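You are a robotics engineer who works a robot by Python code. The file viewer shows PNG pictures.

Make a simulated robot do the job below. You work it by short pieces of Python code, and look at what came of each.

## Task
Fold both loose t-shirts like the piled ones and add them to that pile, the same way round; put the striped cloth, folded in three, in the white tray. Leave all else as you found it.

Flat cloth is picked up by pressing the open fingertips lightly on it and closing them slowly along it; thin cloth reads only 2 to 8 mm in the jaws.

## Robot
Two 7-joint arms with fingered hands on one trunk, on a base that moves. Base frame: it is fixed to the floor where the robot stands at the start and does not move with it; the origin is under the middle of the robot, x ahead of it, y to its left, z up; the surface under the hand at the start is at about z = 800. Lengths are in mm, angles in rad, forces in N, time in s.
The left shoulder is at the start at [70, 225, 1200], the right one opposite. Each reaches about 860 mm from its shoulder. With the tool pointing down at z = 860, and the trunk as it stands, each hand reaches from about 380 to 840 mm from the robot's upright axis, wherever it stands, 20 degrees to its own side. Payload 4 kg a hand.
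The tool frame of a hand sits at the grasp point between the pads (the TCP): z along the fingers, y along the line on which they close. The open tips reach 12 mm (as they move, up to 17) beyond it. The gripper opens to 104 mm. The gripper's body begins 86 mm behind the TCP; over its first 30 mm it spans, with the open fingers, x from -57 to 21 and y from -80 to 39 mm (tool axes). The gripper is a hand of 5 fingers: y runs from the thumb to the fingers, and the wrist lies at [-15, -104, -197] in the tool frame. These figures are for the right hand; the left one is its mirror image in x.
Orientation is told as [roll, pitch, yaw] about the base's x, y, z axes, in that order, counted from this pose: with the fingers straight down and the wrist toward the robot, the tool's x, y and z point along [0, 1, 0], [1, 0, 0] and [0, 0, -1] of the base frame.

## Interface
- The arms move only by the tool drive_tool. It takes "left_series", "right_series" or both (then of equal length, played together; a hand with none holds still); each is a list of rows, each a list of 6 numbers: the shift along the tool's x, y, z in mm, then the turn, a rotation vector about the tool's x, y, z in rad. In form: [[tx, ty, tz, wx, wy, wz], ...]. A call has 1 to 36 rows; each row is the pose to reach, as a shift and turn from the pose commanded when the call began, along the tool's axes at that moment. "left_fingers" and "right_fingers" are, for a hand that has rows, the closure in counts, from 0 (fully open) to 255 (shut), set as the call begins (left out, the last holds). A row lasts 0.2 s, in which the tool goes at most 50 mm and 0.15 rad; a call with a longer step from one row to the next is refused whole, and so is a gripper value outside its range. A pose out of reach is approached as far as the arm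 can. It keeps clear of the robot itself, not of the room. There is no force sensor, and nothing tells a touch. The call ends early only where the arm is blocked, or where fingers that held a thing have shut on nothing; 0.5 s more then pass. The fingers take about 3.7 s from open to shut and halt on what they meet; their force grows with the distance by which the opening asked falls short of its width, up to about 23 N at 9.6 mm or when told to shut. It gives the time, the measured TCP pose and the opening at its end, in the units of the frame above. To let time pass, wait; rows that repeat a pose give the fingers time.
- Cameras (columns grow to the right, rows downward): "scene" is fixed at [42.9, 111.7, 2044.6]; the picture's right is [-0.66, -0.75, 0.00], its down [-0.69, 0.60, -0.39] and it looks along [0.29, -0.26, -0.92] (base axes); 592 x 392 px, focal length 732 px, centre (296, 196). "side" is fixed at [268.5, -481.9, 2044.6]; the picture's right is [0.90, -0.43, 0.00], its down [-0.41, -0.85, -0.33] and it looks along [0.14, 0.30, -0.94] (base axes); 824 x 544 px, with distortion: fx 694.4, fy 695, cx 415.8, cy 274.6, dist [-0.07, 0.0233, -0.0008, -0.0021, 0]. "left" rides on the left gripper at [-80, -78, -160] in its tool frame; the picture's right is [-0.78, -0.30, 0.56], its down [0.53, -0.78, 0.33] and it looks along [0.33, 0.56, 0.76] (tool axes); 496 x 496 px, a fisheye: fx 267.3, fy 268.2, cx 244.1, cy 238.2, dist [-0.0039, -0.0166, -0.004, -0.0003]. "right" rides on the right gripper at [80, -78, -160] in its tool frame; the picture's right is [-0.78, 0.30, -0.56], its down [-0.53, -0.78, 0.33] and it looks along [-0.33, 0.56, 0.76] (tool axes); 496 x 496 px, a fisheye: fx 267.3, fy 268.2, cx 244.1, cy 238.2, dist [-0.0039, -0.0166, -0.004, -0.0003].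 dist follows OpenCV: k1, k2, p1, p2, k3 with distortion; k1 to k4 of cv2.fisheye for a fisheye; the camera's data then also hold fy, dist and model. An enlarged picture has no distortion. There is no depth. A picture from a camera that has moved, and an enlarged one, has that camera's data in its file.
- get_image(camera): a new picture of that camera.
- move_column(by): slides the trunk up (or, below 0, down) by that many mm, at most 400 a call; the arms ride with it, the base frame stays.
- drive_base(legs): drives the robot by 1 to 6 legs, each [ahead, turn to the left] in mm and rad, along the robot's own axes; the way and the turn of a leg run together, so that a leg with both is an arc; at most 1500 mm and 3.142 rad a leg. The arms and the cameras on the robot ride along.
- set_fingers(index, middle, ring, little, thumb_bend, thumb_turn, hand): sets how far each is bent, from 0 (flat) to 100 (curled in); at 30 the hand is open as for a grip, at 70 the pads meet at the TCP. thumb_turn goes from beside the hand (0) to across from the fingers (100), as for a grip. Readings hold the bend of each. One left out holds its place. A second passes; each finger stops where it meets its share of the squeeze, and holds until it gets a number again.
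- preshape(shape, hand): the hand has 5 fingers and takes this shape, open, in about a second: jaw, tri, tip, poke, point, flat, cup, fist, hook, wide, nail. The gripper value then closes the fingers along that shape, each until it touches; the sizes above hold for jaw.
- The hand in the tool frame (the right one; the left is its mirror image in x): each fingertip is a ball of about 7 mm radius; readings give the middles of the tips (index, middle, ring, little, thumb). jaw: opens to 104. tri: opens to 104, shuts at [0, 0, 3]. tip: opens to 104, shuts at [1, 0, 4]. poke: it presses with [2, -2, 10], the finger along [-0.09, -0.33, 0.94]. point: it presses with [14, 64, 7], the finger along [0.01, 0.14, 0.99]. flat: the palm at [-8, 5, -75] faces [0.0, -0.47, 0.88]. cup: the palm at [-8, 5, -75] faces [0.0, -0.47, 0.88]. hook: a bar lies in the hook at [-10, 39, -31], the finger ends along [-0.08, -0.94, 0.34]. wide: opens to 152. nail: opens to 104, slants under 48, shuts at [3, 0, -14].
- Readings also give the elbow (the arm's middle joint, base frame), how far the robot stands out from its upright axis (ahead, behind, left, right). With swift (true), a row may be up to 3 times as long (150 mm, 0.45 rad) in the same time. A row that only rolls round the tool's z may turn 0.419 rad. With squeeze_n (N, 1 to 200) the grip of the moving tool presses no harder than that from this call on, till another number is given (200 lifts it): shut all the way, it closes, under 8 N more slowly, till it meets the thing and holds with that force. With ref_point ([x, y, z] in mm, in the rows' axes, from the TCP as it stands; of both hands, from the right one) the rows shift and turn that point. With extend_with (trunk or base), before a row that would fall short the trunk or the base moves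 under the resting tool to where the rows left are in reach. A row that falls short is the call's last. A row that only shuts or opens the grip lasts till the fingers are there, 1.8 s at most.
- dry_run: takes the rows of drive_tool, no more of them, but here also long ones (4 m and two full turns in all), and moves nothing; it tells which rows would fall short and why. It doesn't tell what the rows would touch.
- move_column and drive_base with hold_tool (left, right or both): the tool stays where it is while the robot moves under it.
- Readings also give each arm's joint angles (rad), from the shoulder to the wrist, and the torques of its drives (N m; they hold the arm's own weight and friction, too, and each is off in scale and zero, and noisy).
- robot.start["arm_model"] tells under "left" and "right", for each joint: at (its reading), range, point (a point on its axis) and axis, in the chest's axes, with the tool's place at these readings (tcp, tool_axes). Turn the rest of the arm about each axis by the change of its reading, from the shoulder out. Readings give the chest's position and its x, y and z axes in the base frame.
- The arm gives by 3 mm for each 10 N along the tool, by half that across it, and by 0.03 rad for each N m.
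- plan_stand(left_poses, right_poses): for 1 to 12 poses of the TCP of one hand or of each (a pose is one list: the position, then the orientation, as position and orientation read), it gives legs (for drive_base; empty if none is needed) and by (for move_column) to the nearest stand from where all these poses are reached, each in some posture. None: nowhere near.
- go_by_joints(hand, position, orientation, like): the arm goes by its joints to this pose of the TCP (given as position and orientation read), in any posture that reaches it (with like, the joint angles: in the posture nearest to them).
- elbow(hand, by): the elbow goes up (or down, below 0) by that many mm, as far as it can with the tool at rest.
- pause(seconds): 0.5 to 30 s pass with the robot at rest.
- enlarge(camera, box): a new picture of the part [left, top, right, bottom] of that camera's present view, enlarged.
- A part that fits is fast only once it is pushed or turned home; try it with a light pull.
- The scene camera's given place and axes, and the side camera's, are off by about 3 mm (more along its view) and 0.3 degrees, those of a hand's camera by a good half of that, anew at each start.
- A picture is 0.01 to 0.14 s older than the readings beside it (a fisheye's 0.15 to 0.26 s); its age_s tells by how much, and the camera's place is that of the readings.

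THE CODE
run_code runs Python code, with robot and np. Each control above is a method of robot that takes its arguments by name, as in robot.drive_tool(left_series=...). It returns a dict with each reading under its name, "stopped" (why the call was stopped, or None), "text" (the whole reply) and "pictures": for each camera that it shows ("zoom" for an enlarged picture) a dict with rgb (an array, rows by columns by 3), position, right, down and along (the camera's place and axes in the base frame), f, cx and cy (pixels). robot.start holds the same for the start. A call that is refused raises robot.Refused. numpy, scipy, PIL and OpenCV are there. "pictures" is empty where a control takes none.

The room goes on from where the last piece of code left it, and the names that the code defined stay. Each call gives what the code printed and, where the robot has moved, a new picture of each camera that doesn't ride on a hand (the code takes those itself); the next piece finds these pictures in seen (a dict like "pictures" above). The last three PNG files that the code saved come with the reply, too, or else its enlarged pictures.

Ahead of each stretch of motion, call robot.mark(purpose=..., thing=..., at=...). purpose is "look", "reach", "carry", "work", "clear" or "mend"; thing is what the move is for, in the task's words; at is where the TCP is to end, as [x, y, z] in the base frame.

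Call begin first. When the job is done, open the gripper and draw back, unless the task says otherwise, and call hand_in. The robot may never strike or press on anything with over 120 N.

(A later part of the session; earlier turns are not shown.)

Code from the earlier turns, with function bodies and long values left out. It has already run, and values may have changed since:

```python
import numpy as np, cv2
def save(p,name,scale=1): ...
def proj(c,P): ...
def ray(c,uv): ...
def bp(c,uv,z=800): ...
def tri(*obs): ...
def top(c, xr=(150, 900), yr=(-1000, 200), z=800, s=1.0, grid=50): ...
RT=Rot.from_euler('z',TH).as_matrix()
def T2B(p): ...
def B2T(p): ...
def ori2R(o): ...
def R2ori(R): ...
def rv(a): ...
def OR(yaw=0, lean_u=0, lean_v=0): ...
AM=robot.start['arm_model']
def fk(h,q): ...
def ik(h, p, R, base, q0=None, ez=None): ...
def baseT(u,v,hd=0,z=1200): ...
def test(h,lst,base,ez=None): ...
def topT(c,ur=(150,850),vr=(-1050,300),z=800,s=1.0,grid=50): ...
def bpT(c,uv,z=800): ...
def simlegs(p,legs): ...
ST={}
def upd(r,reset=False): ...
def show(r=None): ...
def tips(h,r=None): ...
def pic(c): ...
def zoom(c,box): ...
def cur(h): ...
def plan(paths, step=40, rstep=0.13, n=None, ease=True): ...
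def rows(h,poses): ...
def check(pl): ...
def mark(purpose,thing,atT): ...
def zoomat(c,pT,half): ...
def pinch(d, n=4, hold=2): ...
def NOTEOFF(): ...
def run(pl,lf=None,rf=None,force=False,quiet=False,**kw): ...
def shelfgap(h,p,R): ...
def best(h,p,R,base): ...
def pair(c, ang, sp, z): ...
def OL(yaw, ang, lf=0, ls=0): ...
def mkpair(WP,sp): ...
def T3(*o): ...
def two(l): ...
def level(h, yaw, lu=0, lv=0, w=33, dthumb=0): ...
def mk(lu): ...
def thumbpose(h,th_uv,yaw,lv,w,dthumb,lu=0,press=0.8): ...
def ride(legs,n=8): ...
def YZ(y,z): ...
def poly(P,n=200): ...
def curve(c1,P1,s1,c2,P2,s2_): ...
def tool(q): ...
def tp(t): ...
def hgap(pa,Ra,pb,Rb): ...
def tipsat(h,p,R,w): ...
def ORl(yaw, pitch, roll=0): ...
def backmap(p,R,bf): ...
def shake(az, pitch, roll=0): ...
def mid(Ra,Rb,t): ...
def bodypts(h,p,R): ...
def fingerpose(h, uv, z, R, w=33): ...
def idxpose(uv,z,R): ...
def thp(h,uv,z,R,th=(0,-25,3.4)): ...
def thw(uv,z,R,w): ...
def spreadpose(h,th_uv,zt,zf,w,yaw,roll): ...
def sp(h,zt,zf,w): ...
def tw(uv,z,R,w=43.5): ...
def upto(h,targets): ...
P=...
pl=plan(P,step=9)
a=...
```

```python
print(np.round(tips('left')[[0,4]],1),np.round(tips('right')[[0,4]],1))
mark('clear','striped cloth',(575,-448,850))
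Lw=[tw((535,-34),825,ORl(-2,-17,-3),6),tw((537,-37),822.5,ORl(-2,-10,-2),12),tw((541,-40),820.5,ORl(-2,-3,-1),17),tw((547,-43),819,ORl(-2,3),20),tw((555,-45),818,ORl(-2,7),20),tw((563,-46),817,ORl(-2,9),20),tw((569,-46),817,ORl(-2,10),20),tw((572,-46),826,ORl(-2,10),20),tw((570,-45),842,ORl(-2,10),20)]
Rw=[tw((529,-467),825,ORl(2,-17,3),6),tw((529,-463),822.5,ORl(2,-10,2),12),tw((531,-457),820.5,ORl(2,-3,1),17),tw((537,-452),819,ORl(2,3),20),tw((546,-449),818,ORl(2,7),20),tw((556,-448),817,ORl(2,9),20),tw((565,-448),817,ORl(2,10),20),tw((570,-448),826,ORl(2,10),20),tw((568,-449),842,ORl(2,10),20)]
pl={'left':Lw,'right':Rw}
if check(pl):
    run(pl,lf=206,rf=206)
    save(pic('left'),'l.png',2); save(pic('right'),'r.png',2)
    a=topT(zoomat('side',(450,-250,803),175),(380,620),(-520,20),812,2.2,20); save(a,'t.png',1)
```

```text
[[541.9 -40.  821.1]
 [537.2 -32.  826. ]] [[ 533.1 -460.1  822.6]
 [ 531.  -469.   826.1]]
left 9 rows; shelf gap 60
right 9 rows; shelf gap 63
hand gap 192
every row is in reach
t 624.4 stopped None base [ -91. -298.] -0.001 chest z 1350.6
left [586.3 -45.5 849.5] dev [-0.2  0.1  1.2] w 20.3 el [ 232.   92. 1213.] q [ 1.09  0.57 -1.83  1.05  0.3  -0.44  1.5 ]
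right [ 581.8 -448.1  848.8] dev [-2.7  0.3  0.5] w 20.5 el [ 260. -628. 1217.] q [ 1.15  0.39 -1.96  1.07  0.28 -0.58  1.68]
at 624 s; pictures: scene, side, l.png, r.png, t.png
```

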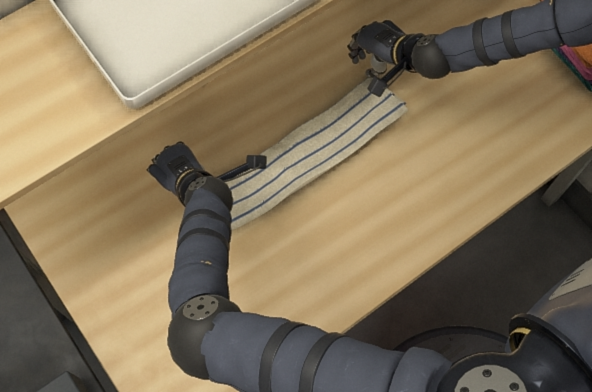

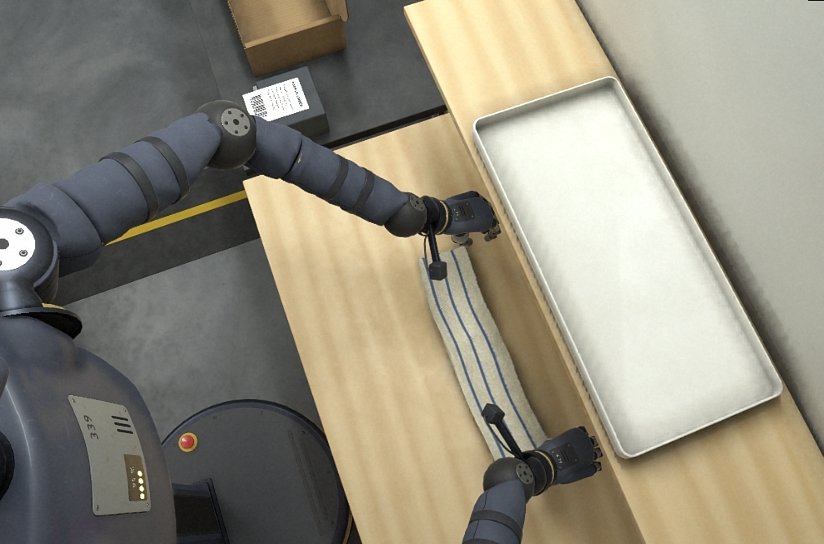

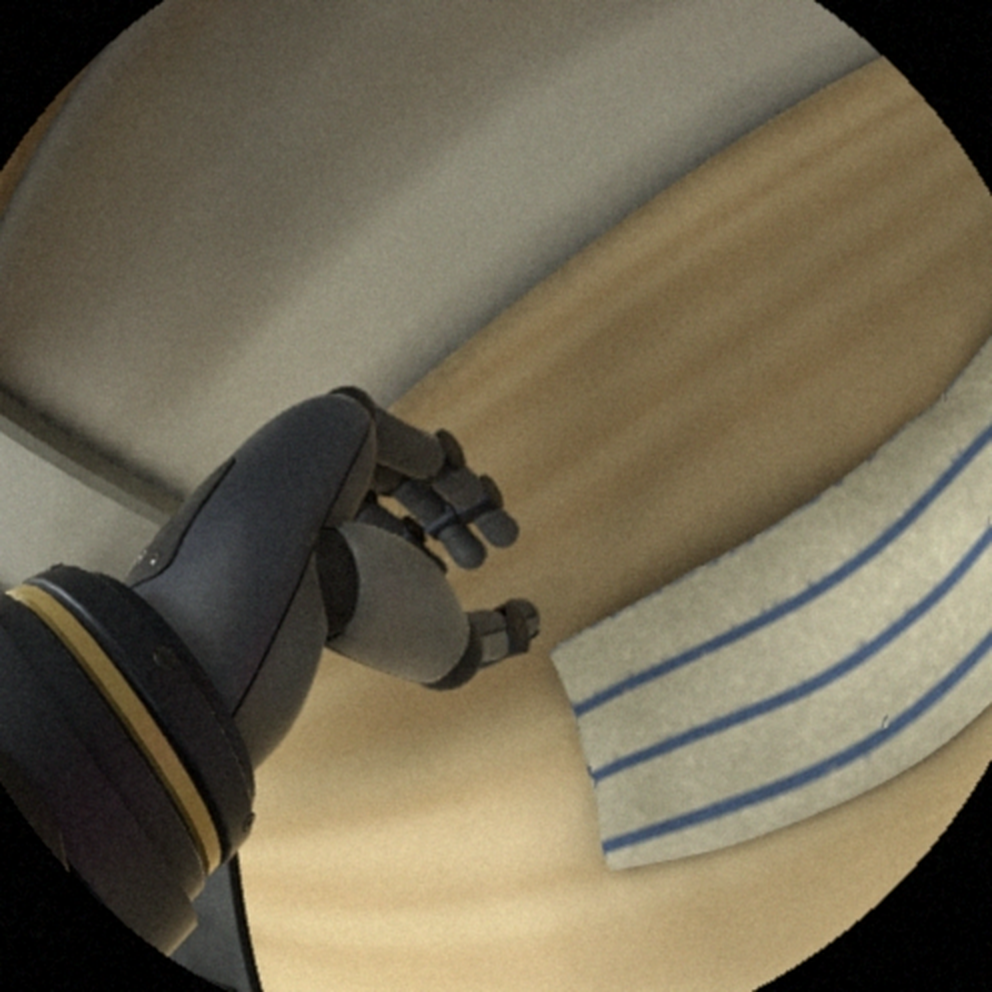

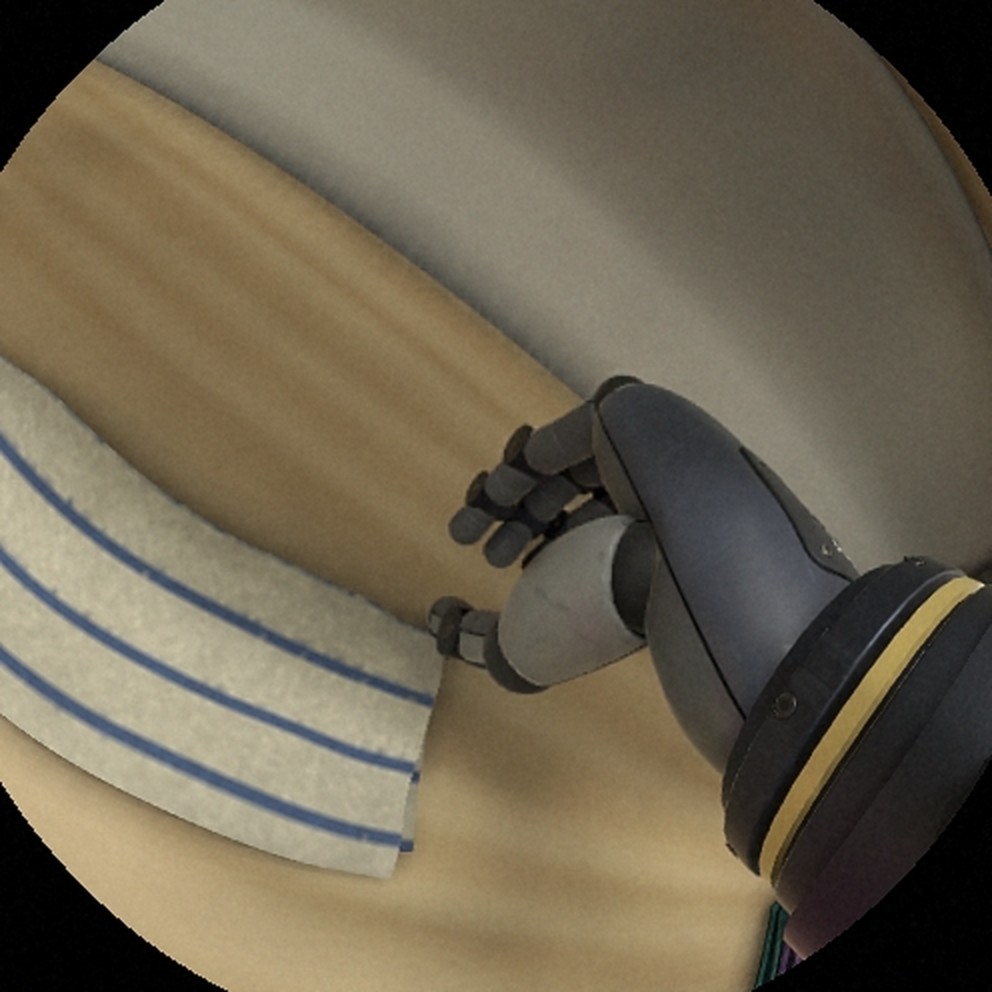

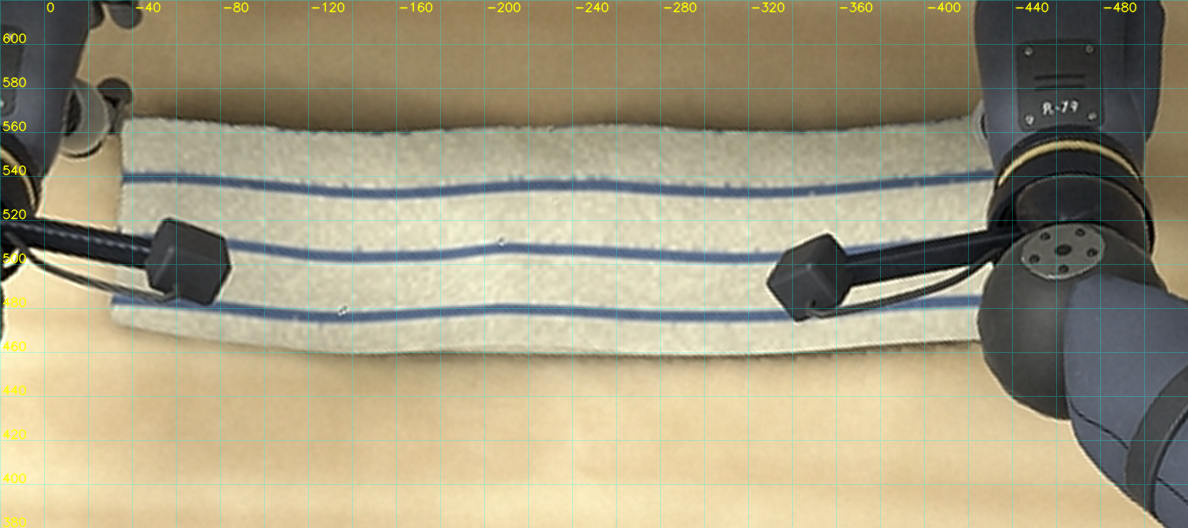

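```python
print(np.round(np.array(AM['left']['range']),2).tolist())
print({k:v for k,v in ST.items() if 'stand' in k or 'trunk' in k or 'chest' in k})
for yaw in (60,75,90):
  print('--- yaw',yaw)
  for h,s,v in(('left',-1,-60),('right',1,-442)):
    best(h,np.array([512,v,812.]),OR(s*yaw),(-91,-298,0,1350))
    best(h,np.array([450,v,1150.]),OR(s*yaw,10),(-91,-298,0,1350))
    for lu in(10,25):
        best(h,np.array([672,v+8,1172.]),OR(s*yaw,lu),(-20,-298,0,1440))
```

```text
[[-1.15, 2.97], [-0.4, 2.57], [-2.57, 2.57], [0.03, 2.51], [-2.86, 2.86], [-2.01, 2.01], [-3.0, 3.0]]
{'trunk travel left (down, up)': [-845.0, 95.0], 'stands out': [730.0, 270.0, 460.0, 410.0], 'chest position': [-115.5, -284.8, 1350.6], 'chest axes': [[0.9965, -0.0837, -0.0001], [0.0837, 0.9965, -0.0002], [0.0001, 0.0001, 1.0]]}
--- yaw 60
left [512. -60. 812.] err 0 margin 0.76 [ 0.71  0.41 -0.82  0.8   1.45 -0.92 -1.24] el [ 185.   61. 1124.] wr [ 473.   38. 1009.]
left [ 450.  -60. 1150.] err 0 margin 0.63 [ 0.89  0.94 -0.72  1.89  1.44 -1.2  -0.46] el [ 132.  198. 1234.] wr [ 377.   38. 1337.]
left [ 672.  -52. 1172.] err 0 margin 0.85 [ 1.05  0.55 -0.8   1.14  1.4  -1.16 -0.88] el [ 300.  112. 1309.] wr [ 599.   46. 1359.]
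left [ 672.  -52. 1172.] err 0 margin 1.14 [ 1.12  0.77 -1.18  1.37  1.57 -0.69 -0.88] el [ 266.  165. 1339.] wr [ 553.   46. 1334.]
right [ 512. -442.  812.] err 0 margin 0.93 [ 0.58  0.53 -0.87  1.11  1.29 -0.77 -0.84] el [ 206. -661. 1112.] wr [ 473. -540. 1009.]
right [ 450. -442. 1150.] err 0 margin 0.42 [ 0.82  0.95 -0.68  2.09  1.23 -1.22 -0.11] el [ 202. -770. 1223.] wr [ 377. -540. 1337.]
right [ 672. -434. 1172.] err 0 margin 1.10 [ 1.28  0.78 -1.36  1.41  1.53 -0.81 -0.47] el [ 349. -715. 1373.] wr [ 599. -532. 1359.]
right [ 672. -434. 1172.] err 0 margin 0.90 [ 0.78  0.7  -0.71  1.61  1.04 -0.9  -0.54] el [ 303. -703. 1266.] wr [ 553. -532. 1334.]
--- yaw 75
left [512. -60. 812.] err 0 margin 0.49 [ 0.76  0.24 -0.45  0.52  1.19 -1.19 -1.64] el [ 214.   14. 1129.] wr [ 499.   45. 1009.]
left [ 450.  -60. 1150.] err 0 margin 0.74 [ 1.24  1.01 -1.15  1.78  1.76 -1.1  -0.79] el [ 144.  210. 1295.] wr [ 403.   45. 1342.]
left [ 672.  -52. 1172.] err 0 margin 0.69 [ 1.12  0.47 -0.8   0.95  1.49 -1.31 -1.21] el [ 320.   92. 1323.] wr [ 625.   53. 1364.]
left [ 672.  -52. 1172.] err 0 margin 0.94 [ 0.97  0.6  -0.77  1.24  1.46 -1.07 -1.24] el [ 280.  126. 1294.] wr [ 577.   53. 1345.]
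right [ 512. -442.  812.] err 0 margin 0.87 [ 0.65  0.47 -0.85  0.95  1.45 -0.94 -1.23] el [ 225. -643. 1118.] wr [ 499. -547. 1009.]
right [ 450. -442. 1150.] err 0 margin 0.52 [ 0.74  0.8  -0.5   1.99  1.34 -1.42 -0.47] el [ 214. -739. 1188.] wr [ 403. -547. 1342.]
right [ 672. -434. 1172.] err 0 margin 0.80 [ 1.02  0.61 -0.81  1.28  1.41 -1.21 -0.88] el [ 351. -673. 1305.] wr [ 625. -539. 1364.]
right [ 672. -434. 1172.] err 0 margin 1.00 [ 0.88  0.7  -0.79  1.51  1.27 -0.98 -0.88] el [ 320. -702. 1286.] wr [ 577. -539. 1345.]
--- yaw 90
left [512. -60. 812.] err 7 margin 0.09 [ 0.96  0.13 -0.35  0.13  1.08 -1.26 -2.02] el [ 260.  -15. 1176.] wr [ 518.   42. 1013.]
left [ 450.  -60. 1150.] err 0 margin 0.54 [ 1.01  0.83 -0.77  1.66  1.68 -1.47 -1.03] el [ 171.  175. 1238.] wr [ 431.   45. 1347.]
left [ 672.  -52. 1172.] err 0 margin 0.53 [ 1.22  0.38 -0.81  0.72  1.52 -1.48 -1.53] el [ 343.   64. 1344.] wr [ 653.   53. 1369.]
left [ 672.  -52. 1172.] err 0 margin 0.76 [ 1.05  0.54 -0.79  1.11  1.51 -1.24 -1.52] el [ 301.  110. 1308.] wr [ 602.   53. 1357.]
right [ 512. -442.  812.] err 0 margin 0.72 [ 0.73  0.39 -0.83  0.76  1.51 -1.12 -1.56] el [ 248. -616. 1127.] wr [ 527. -546. 1009.]
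right [ 450. -442. 1150.] err 0 margin 0.63 [ 0.96  0.9  -0.77  1.88  1.58 -1.35 -0.74] el [ 228. -755. 1237.] wr [ 430. -546. 1347.]
right [ 672. -434. 1172.] err 0 margin 0.65 [ 1.08  0.54 -0.82  1.11  1.5  -1.36 -1.2 ] el [ 368. -652. 1316.] wr [ 652. -538. 1369.]
right [ 672. -434. 1172.] err 0 margin 0.88 [ 0.96  0.66 -0.81  1.4   1.4  -1.12 -1.19] el [ 337. -689. 1298.] wr [ 602. -538. 1357.]
at 624 s; pictures: none, as the robot has not moved
```

```python
a=np.hstack([topT(zoomat('left',(520,-40,812),60),(450,590),(-90,0),811,5,10),topT(zoomat('right',(520,-460,812),60),(450,590),(-500,-410),811,5,10)]); save(a,'a.png',1)
zt=zoomat('side',(680,-243,1190),205)
save(topT(zt,(530,830),(-530,40),1190,2,20),'b.png',1)
sc=pic('scene'); save(topT(sc,(530,830),(-530,40),1190,2,20),'c.png',1)
```

```text
at 624 s; pictures: a.png, b.png, c.png
```

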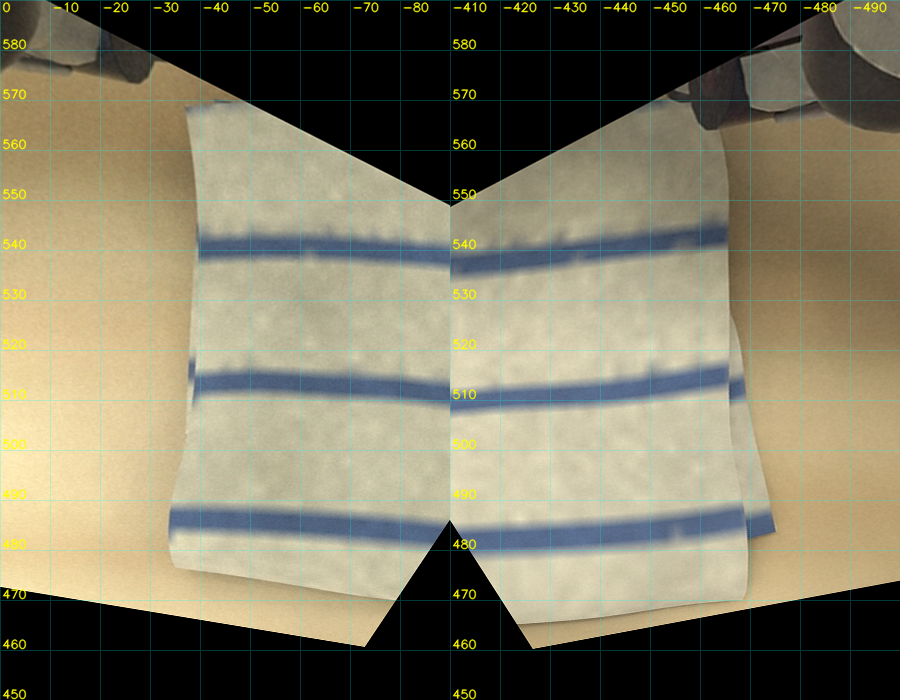

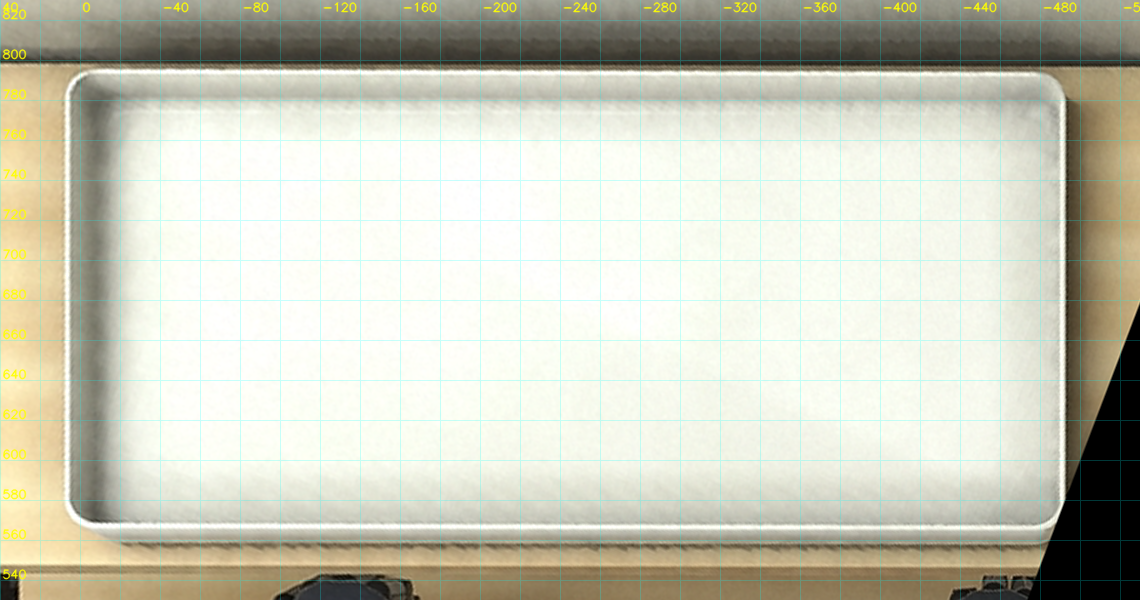

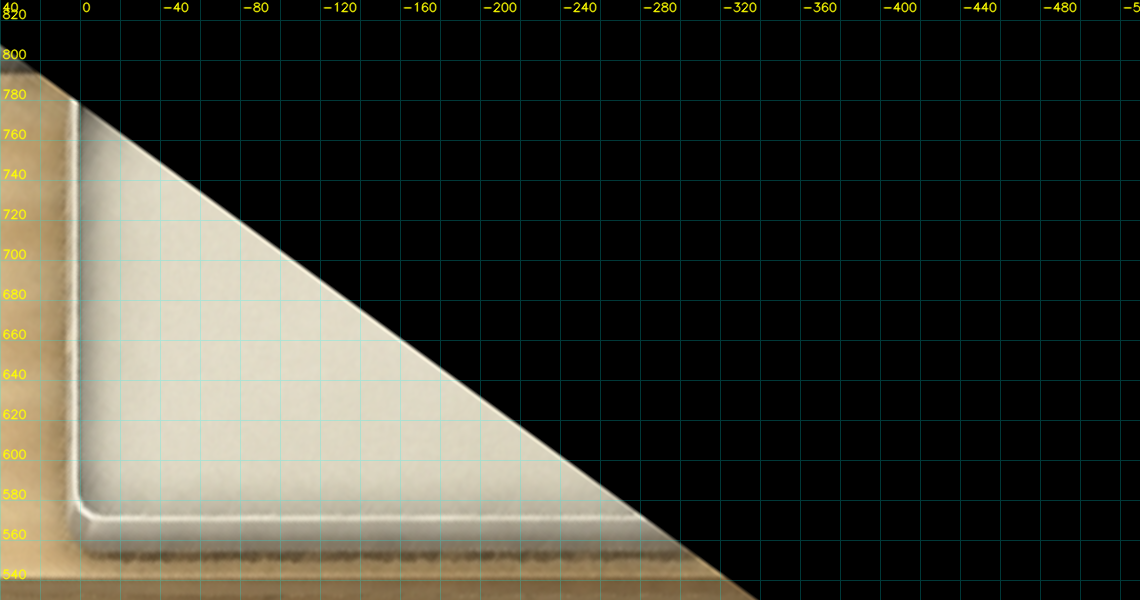

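```python
gL,RgL=thumbpose('left',(508,-48),-77,0,34,0,lu=3,press=-0.6)
gR,RgR=thumbpose('right',(509,-456),77,0,34,0,lu=3,press=-0.6)
print(gL,tipsat('left',gL,RgL,34).tolist()); print(gR,tipsat('right',gR,RgR,34).tolist())
pL,RL=cur('left'); pR,RR=cur('right')
pl=plan({'left':[((535,-62,856),mid(RL,RgL,.6)),(gL+[0,0,26],RgL)],'right':[((533,-440,856),mid(RR,RgR,.6)),(gR+[0,0,26],RgR)]},step=25)
print(check(pl))
best('left',gL,RgL,(-91,-298,0,1350))
for lu in (18,24):
  for z in(1350,1440):
    best('left',np.array([660,-78,1172.]),rv([0,0,0])@RT@rv([0,-np.radians(lu-3),0])@RT.T@RgL,(-91,-298,0,z))
    best('right',np.array([660,-408,1172.]),RT@rv([0,-np.radians(lu-3),0])@RT.T@RgR,(-91,-298,0,z))
```

```text
[513.19993831 -71.33030462 812.79791644] [[513.0, -96.0, 809.0], [529.0, -92.0, 810.0], [545.0, -89.0, 815.0], [508.0, -48.0, 809.0]]
[ 514.19993831 -432.66969538  812.79791644] [[514.0, -408.0, 809.0], [530.0, -412.0, 810.0], [546.0, -415.0, 815.0], [509.0, -456.0, 809.0]]
left 12 rows; shelf gap 74
right 12 rows; shelf gap 74
hand gap 204
every row is in reach
True
left [513.19993831 -71.33030462 812.79791644] err 0 margin 0.57 [ 0.72  0.25 -0.46  0.6   1.22 -1.17 -1.66] el [ 205.   16. 1120.] wr [ 493.   37. 1007.]
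left [ 660.  -78. 1172.] err 0 margin 0.67 [ 1.34  0.34 -0.78  0.71  1.48 -1.32 -1.35] el [ 287.   47. 1291.] wr [ 590.   31. 1355.]
right [ 660. -408. 1172.] err 0 margin 0.91 [ 1.34  0.55 -1.08  1.09  1.59 -1.1  -0.97] el [ 320. -655. 1293.] wr [ 590. -516. 1355.]
left [ 660.  -78. 1172.] err 0 margin 0.60 [ 1.16  0.23 -0.46  0.64  1.19 -1.31 -1.5 ] el [ 281.   18. 1326.] wr [ 590.   31. 1355.]
right [ 660. -408. 1172.] err 0 margin 0.86 [ 1.08  0.46 -0.82  1.05  1.37 -1.09 -1.08] el [ 306. -633. 1311.] wr [ 590. -516. 1355.]
left [ 660.  -78. 1172.] err 0 margin 0.77 [ 1.26  0.4  -0.77  0.88  1.47 -1.23 -1.33] el [ 273.   67. 1270.] wr [ 572.   31. 1347.]
right [ 660. -408. 1172.] err 0 margin 1.01 [ 1.33  0.61 -1.14  1.21  1.57 -0.97 -0.95] el [ 310. -675. 1292.] wr [ 572. -516. 1347.]
left [ 660.  -78. 1172.] err 0 margin 0.78 [ 1.13  0.38 -0.77  0.82  1.48 -1.12 -1.46] el [ 263.   58. 1321.] wr [ 572.   31. 1347.]
right [ 660. -408. 1172.] err 0 margin 0.91 [ 1.03  0.5  -0.82  1.16  1.33 -1.   -1.07] el [ 294. -648. 1299.] wr [ 572. -516. 1347.]
at 624 s; pictures: scene, side
```

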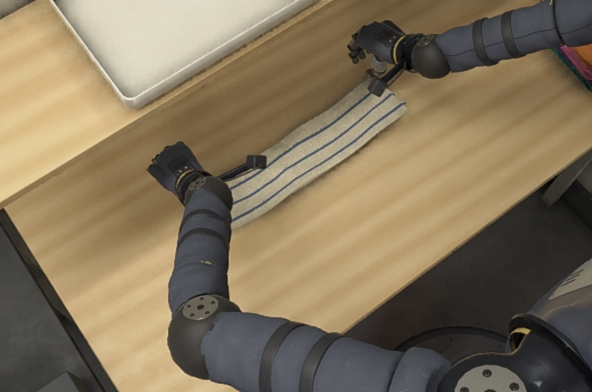

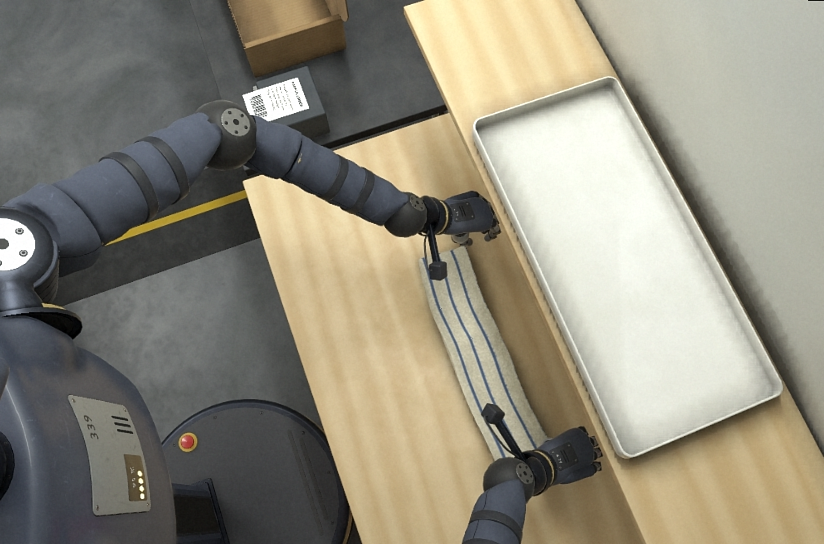

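```python
gL,RgL=thumbpose('left',(509,-48),-77,0,34,0,lu=1,press=-0.4)
gR,RgR=thumbpose('right',(510,-456),77,0,34,0,lu=1,press=-0.4)
mark('reach','striped cloth',gR)
pl=plan({'left':[((535,-62,856),mid(RL,RgL,.6)),(gL+[0,0,26],RgL),(gL+[0,0,8],RgL),(gL,RgL)],'right':[((533,-440,856),mid(RR,RgR,.6)),(gR+[0,0,26],RgR),(gR+[0,0,8],RgR),(gR,RgR)]},step=14)
assert check(pl)
run(pl,lf=172,rf=172)
print(np.round(tips('left'),1),np.round(tips('right'),1))
a=np.hstack([zoom('left',[160,170,360,370])['rgb'],zoom('right',[130,170,330,370])['rgb']]); save(a,'b.png',1.3)
```

```text
left 14 rows; shelf gap 71
right 14 rows; shelf gap 71
hand gap 204
every row is in reach
t 627.8 stopped None base [ -91. -298.] -0.001 chest z 1349.9
left [514.6 -71.4 815.1] dev [ 0.3 -0.1  2.6] w 33.9 el [ 257.   29. 1201.] q [ 1.12  0.35 -2.16  0.45 -0.16  0.88  1.24]
right [ 512.7 -432.3  814.9] dev [-2.6  0.4  2.4] w 33.3 el [ 272. -588. 1214.] q [ 1.18  0.26 -2.27  0.59 -0.1   0.7   1.33]
[[514.  -96.8 811.2]
 [530.8 -92.6 811.6]
 [547.5 -88.5 816.6]
 [561.1 -86.4 827.9]
 [509.4 -47.2 811.7]] [[ 512.1 -407.1  811.7]
 [ 529.1 -411.3  812.2]
 [ 544.9 -414.5  815.9]
 [ 560.2 -416.   829.1]
 [ 506.3 -456.2  810.1]]
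at 628 s; pictures: scene, side, b.png
```

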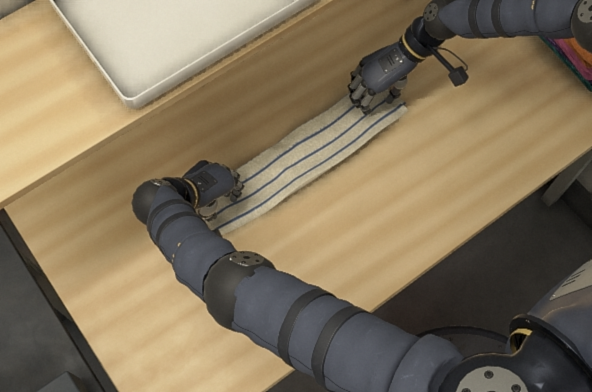

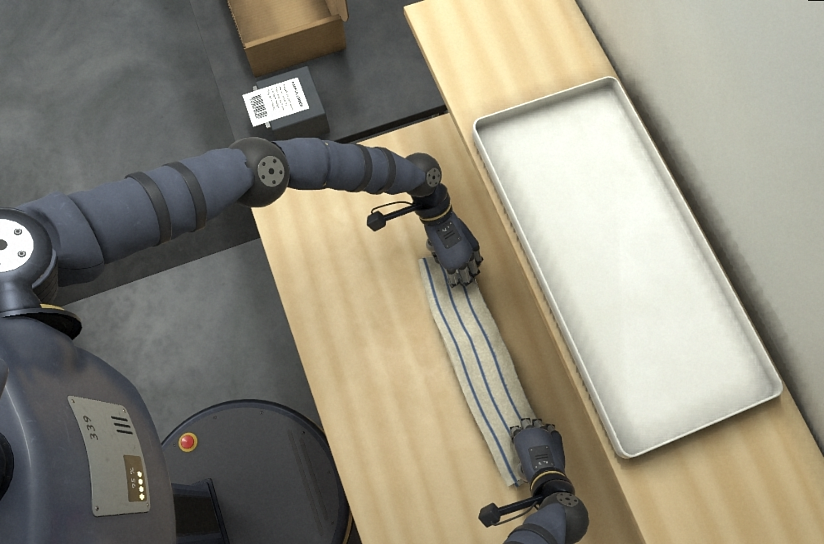

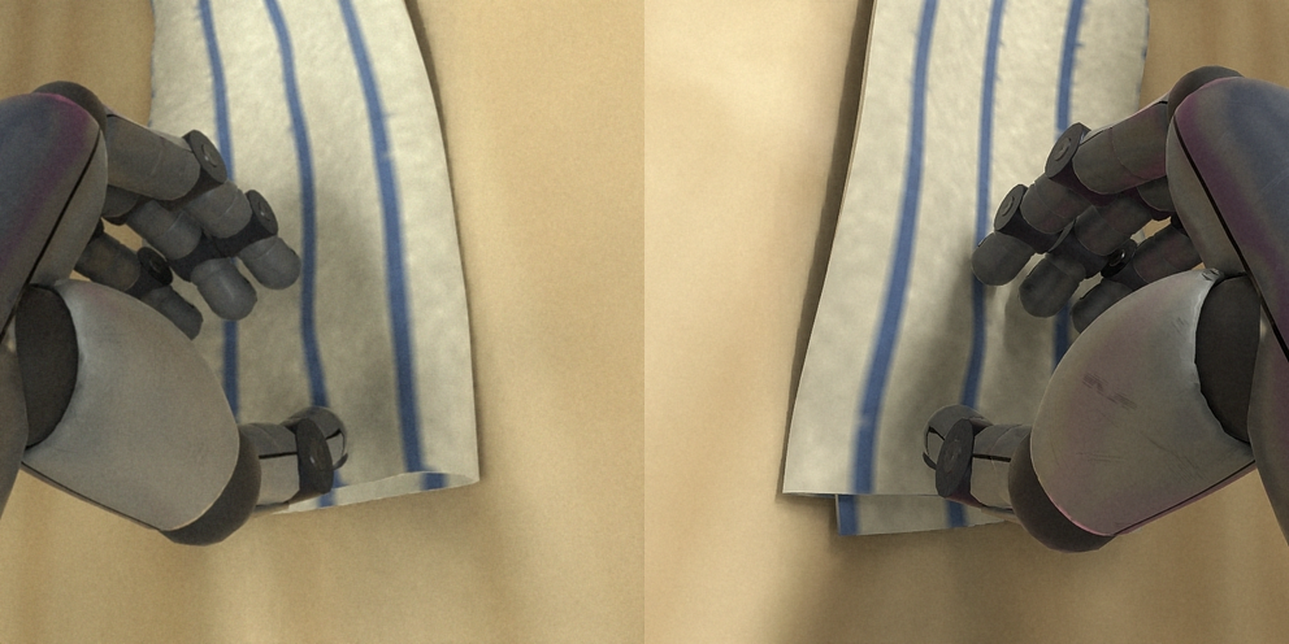

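```python
pinch({'left':(2,-11,0.3),'right':(2,11,0.3)},n=5,hold=3)
pL,RL=cur('left'); pR,RR=cur('right')
mark('carry','striped cloth',(662,-412,1174))
run(plan({'left':[(pL+[-4,0,38],RL)],'right':[(pR+[-4,0,38],RR)]},step=11))
a=np.hstack([zoom('left',[130,130,410,410])['rgb'],zoom('right',[80,130,360,410])['rgb']]); save(a,'b.png',1.4)
a=topT(zoomat('side',(450,-250,803),175),(380,620),(-520,20),812,2.2,20); save(a,'t.png',1)
save(zoomat('scene',(510,-250,830),100),'s.png',1.8)
```

```text
t 630.7 stopped None base [ -91. -298.] -0.001 chest z 1350.2
left [516.2 -81.7 814.7] dev [-0.1  0.6  1.9] w 0.0 el [ 259.   26. 1202.] q [ 1.12  0.34 -2.16  0.46 -0.17  0.86  1.25]
right [ 514.9 -421.9  814.4] dev [-2.4 -0.2  1.6] w 0.0 el [ 269. -584. 1208.] q [ 1.15  0.25 -2.19  0.57 -0.2   0.71  1.38]
t 632.9 stopped None base [ -91. -298.] -0.001 chest z 1350.2
left [512.3 -82.4 851.3] dev [-0.  -0.1  0.5] w 0.0 el [ 264.   64. 1246.] q [ 1.26  0.46 -2.21  0.76 -0.21  0.74  1.34]
right [ 511.1 -421.   851.4] dev [-2.3  0.7  0.6] w 0.0 el [ 278. -614. 1249.] q [ 1.29  0.34 -2.24  0.83 -0.23  0.61  1.46]
at 633 s; pictures: scene, side, b.png, t.png, s.png
```

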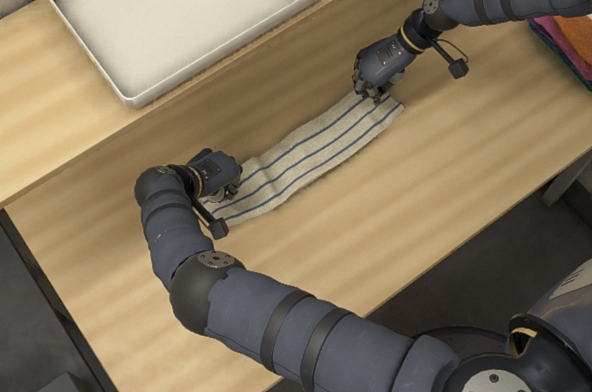

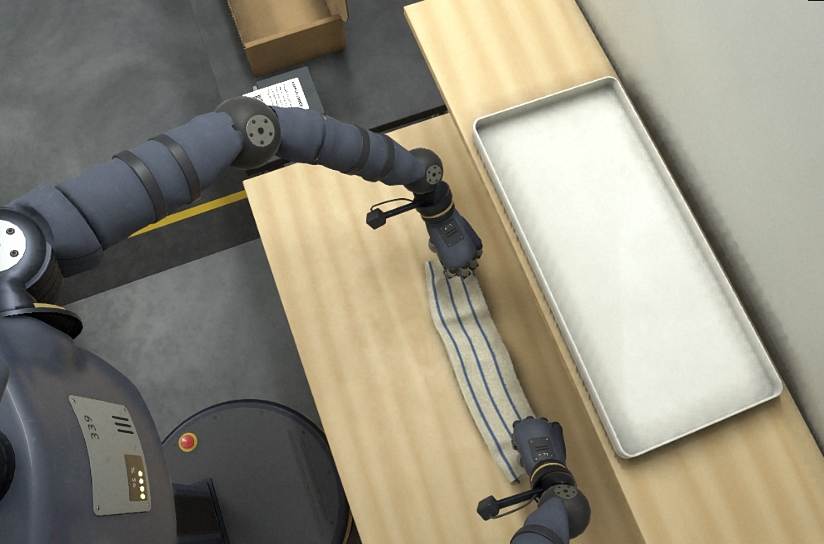

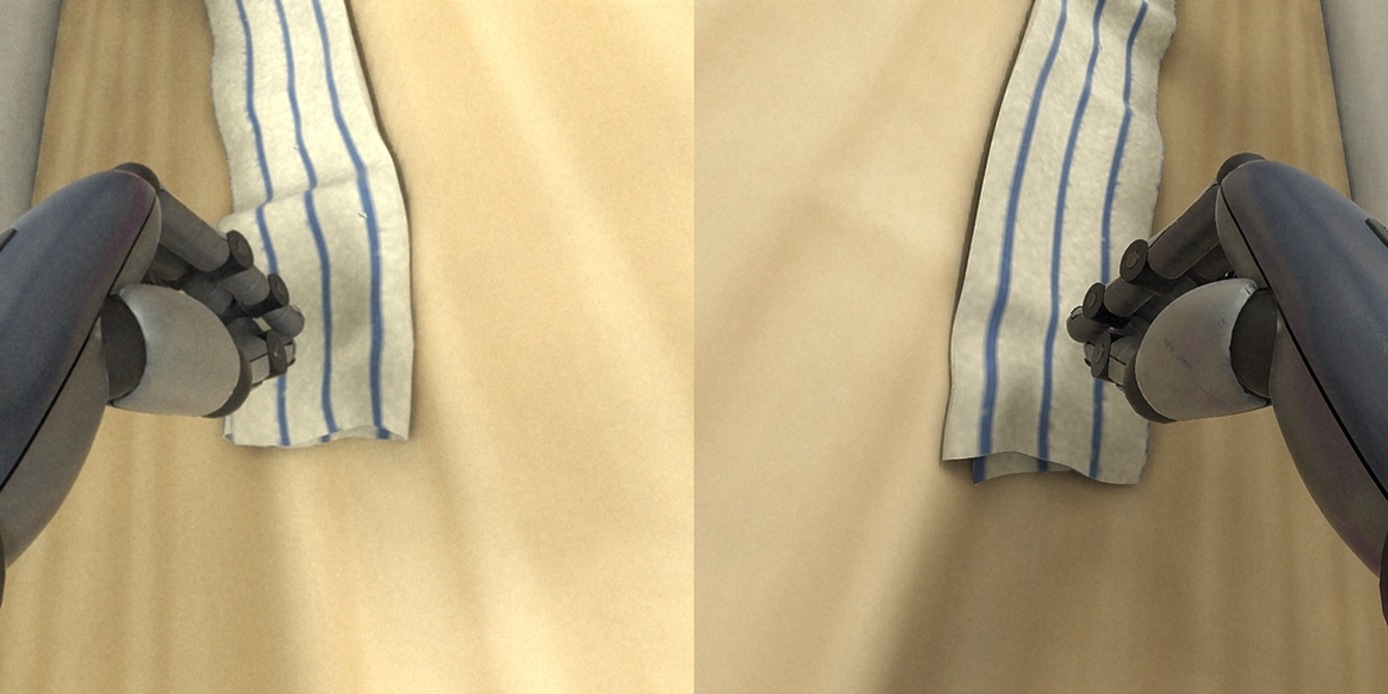

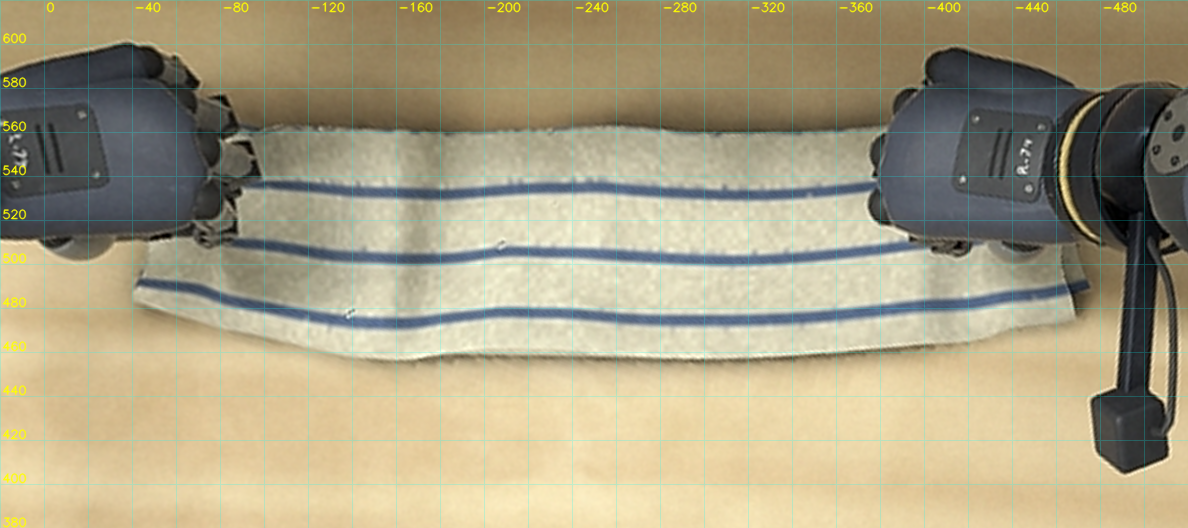

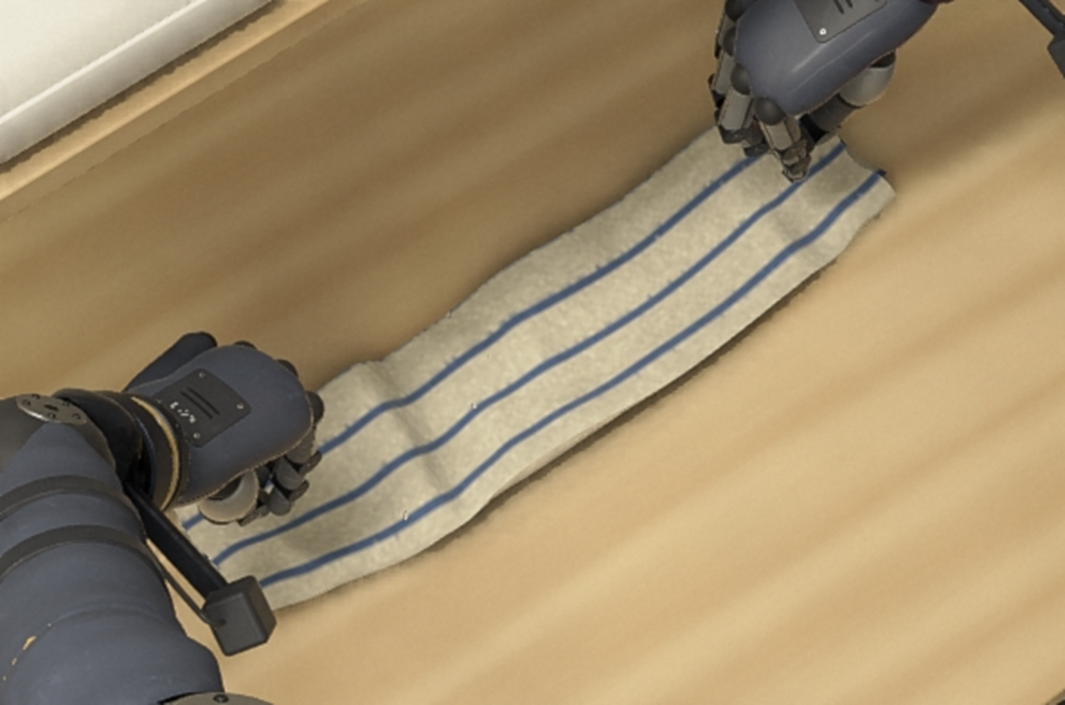

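```python
a=np.hstack([topT(zoomat('left',(510,-70,812),75),(450,590),(-140,-10),811,4.5,10),topT(zoomat('right',(510,-440,812),75),(450,590),(-500,-370),811,4.5,10)]); save(a,'a.png',1)
```

```text
at 633 s; pictures: a.png
```

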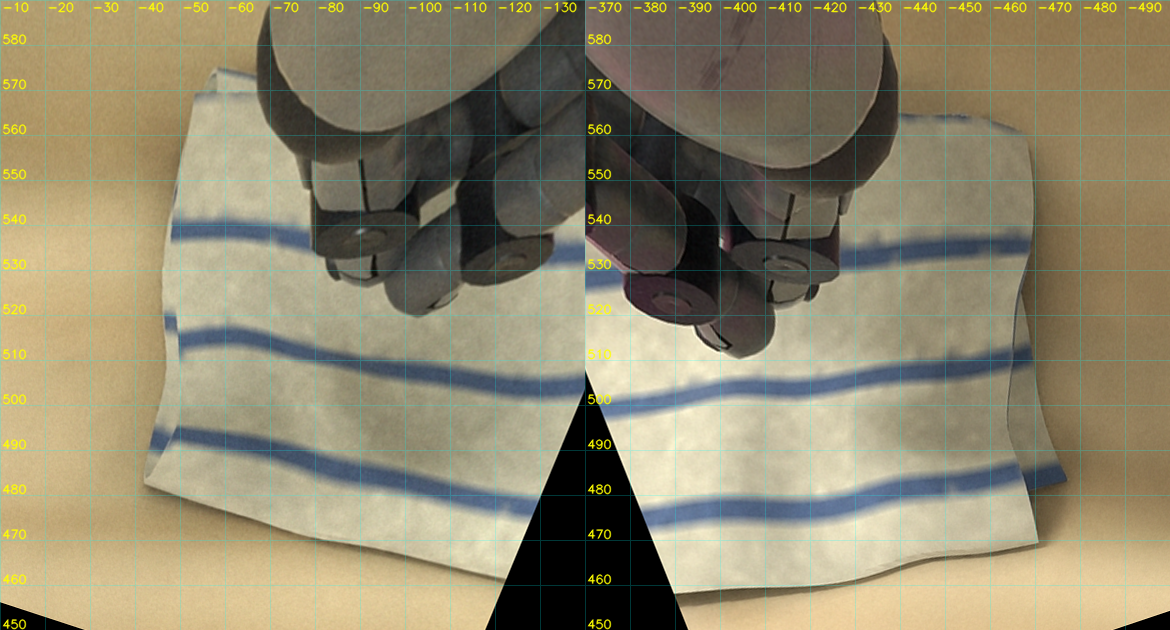

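```python
gL,RgL=thumbpose('left',(507,-59),-81,0,76,-0.5,lu=2.5,press=0.4)
gR,RgR=thumbpose('right',(506,-455),83,0,76,-0.5,lu=2.5,press=0.4)
print(gL,tipsat('left',gL,RgL,76).tolist()); print(gR,tipsat('right',gR,RgR,76).tolist())
mark('mend','striped cloth',gR)
pl=plan({'left':[(gL+[0,0,20],RgL)],'right':[(gR+[0,0,20],RgR)]},n=10,ease=False)
for h,g,R in(('left',gL,RgL),('right',gR,RgR)): pl[h]+=[(g+[0,0,d],R) for d in(14,8,3,0.5,0)]
if check(pl):
    run(pl,lf=69,rf=69)
    print(np.round(tips('left'),1),np.round(tips('right'),1))
    a=np.hstack([zoom('left',[130,130,410,410])['rgb'],zoom('right',[80,130,360,410])['rgb']]); save(a,'b.png',1.4)
```

```text
[ 513.86957101 -103.40338221  811.8921257 ] [[515.0, -149.0, 809.0], [532.0, -146.0, 809.0], [548.0, -144.0, 814.0], [507.0, -59.0, 808.0]]
[ 511.30659658 -410.39419276  812.0201982 ] [[511.0, -365.0, 809.0], [528.0, -367.0, 810.0], [544.0, -369.0, 814.0], [506.0, -455.0, 808.0]]
left 15 rows; shelf gap 62
right 15 rows; shelf gap 62
hand gap 164
every row is in reach
t 636.4 stopped None base [ -91. -298.] -0.001 chest z 1350.3
left [ 514.4 -103.8  814.4] dev [ 0.5 -0.4  2.5] w 74.9 el [ 261.   18. 1204.] q [ 1.13  0.32 -2.15  0.49 -0.21  0.84  1.24]
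right [ 508.6 -409.5  814.3] dev [-2.7  0.9  2.3] w 75.8 el [ 271. -576. 1207.] q [ 1.15  0.22 -2.18  0.56 -0.24  0.74  1.32]
[[ 515.4 -149.5  810.9]
 [ 532.5 -146.5  810.9]
 [ 548.3 -143.5  816.6]
 [ 562.8 -143.3  830.9]
 [ 507.5  -58.   810.3]] [[ 506.7 -363.8  810.1]
 [ 525.3 -365.9  811.8]
 [ 542.3 -367.1  816.5]
 [ 555.4 -368.1  830.8]
 [ 502.9 -455.4  810.7]]
at 636 s; pictures: scene, side, b.png
```

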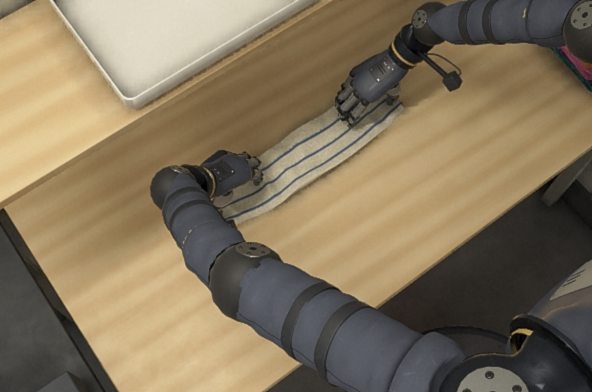

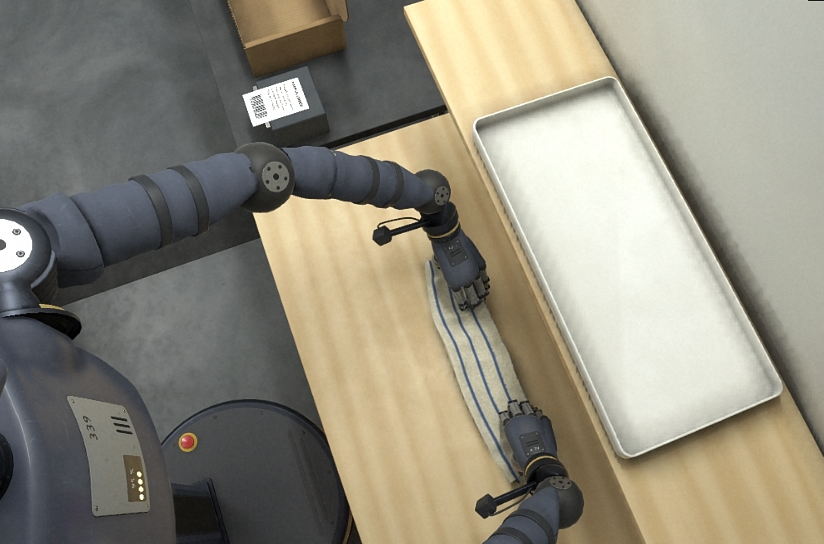

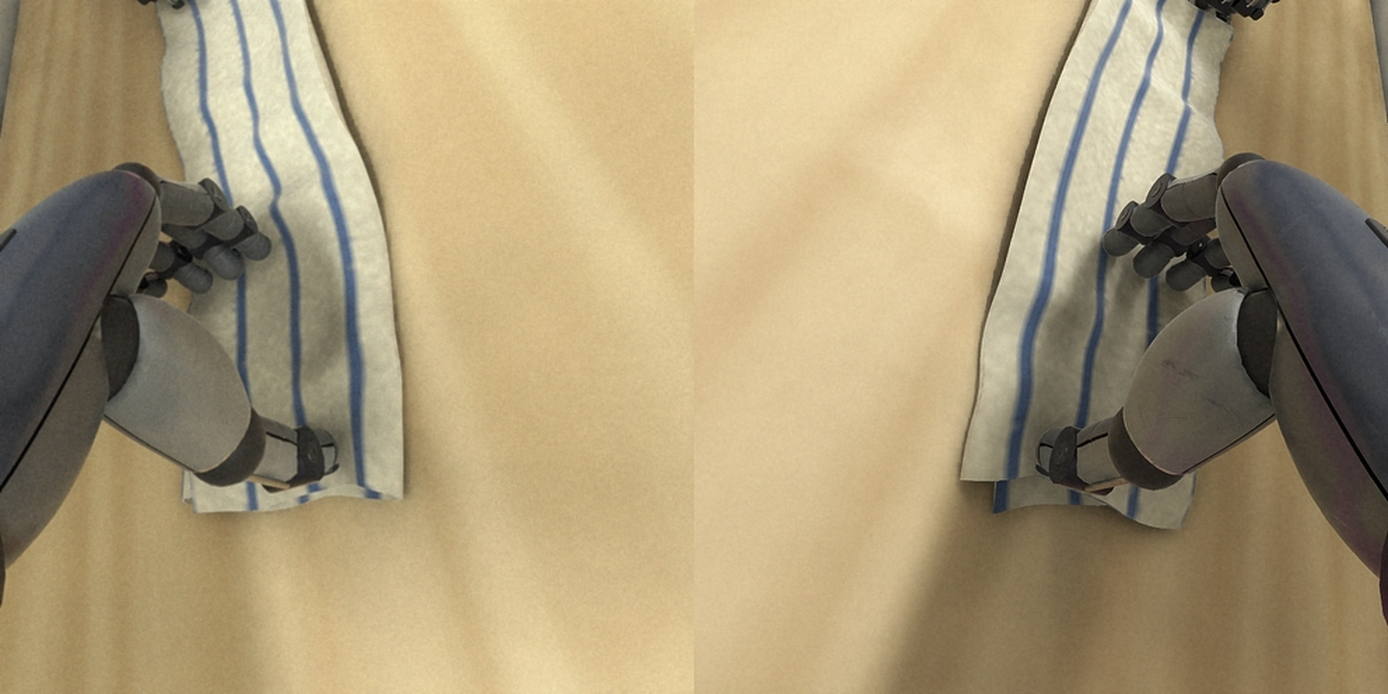

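```python
pl={}
for h,s in(('left',(0,-9,-0.8)),('right',(0,9,-0.8))):
    p,R=cur(h); pl[h]=[(p+np.array(s)*[1,min(1,(i+1)/5),0]+np.array([0,0,s[2]]),R) for i in range(6)]
run(pl,lf=140,rf=140)
print(np.round(tips('left')[[0,1,4]],1),np.round(tips('right')[[0,1,4]],1))
a=np.hstack([zoom('left',[130,130,410,410])['rgb'],zoom('right',[80,130,360,410])['rgb']]); save(a,'b.png',1.4)
save(zoomat('scene',(510,-250,830),100),'s.png',1.8)
```

```text
t 638.1 stopped None base [ -91. -298.] -0.001 chest z 1350.6
left [ 513.8 -112.5  813.3] dev [-0.1 -0.1  2.2] w 24.1 el [ 263.   16. 1204.] q [ 1.13  0.31 -2.15  0.5  -0.21  0.82  1.24]
right [ 508.2 -400.   813.2] dev [-3.1  1.4  2. ] w 28.9 el [ 269. -575. 1202.] q [ 1.13  0.22 -2.1   0.56 -0.33  0.74  1.35]
[[ 510.6 -129.7  810.2]
 [ 528.  -129.1  810.7]
 [ 512.5  -98.7  811.9]] [[ 504.2 -380.5  809.8]
 [ 521.3 -381.5  811.3]
 [ 505.6 -415.2  812.3]]
at 639 s; pictures: scene, side, b.png, s.png
```

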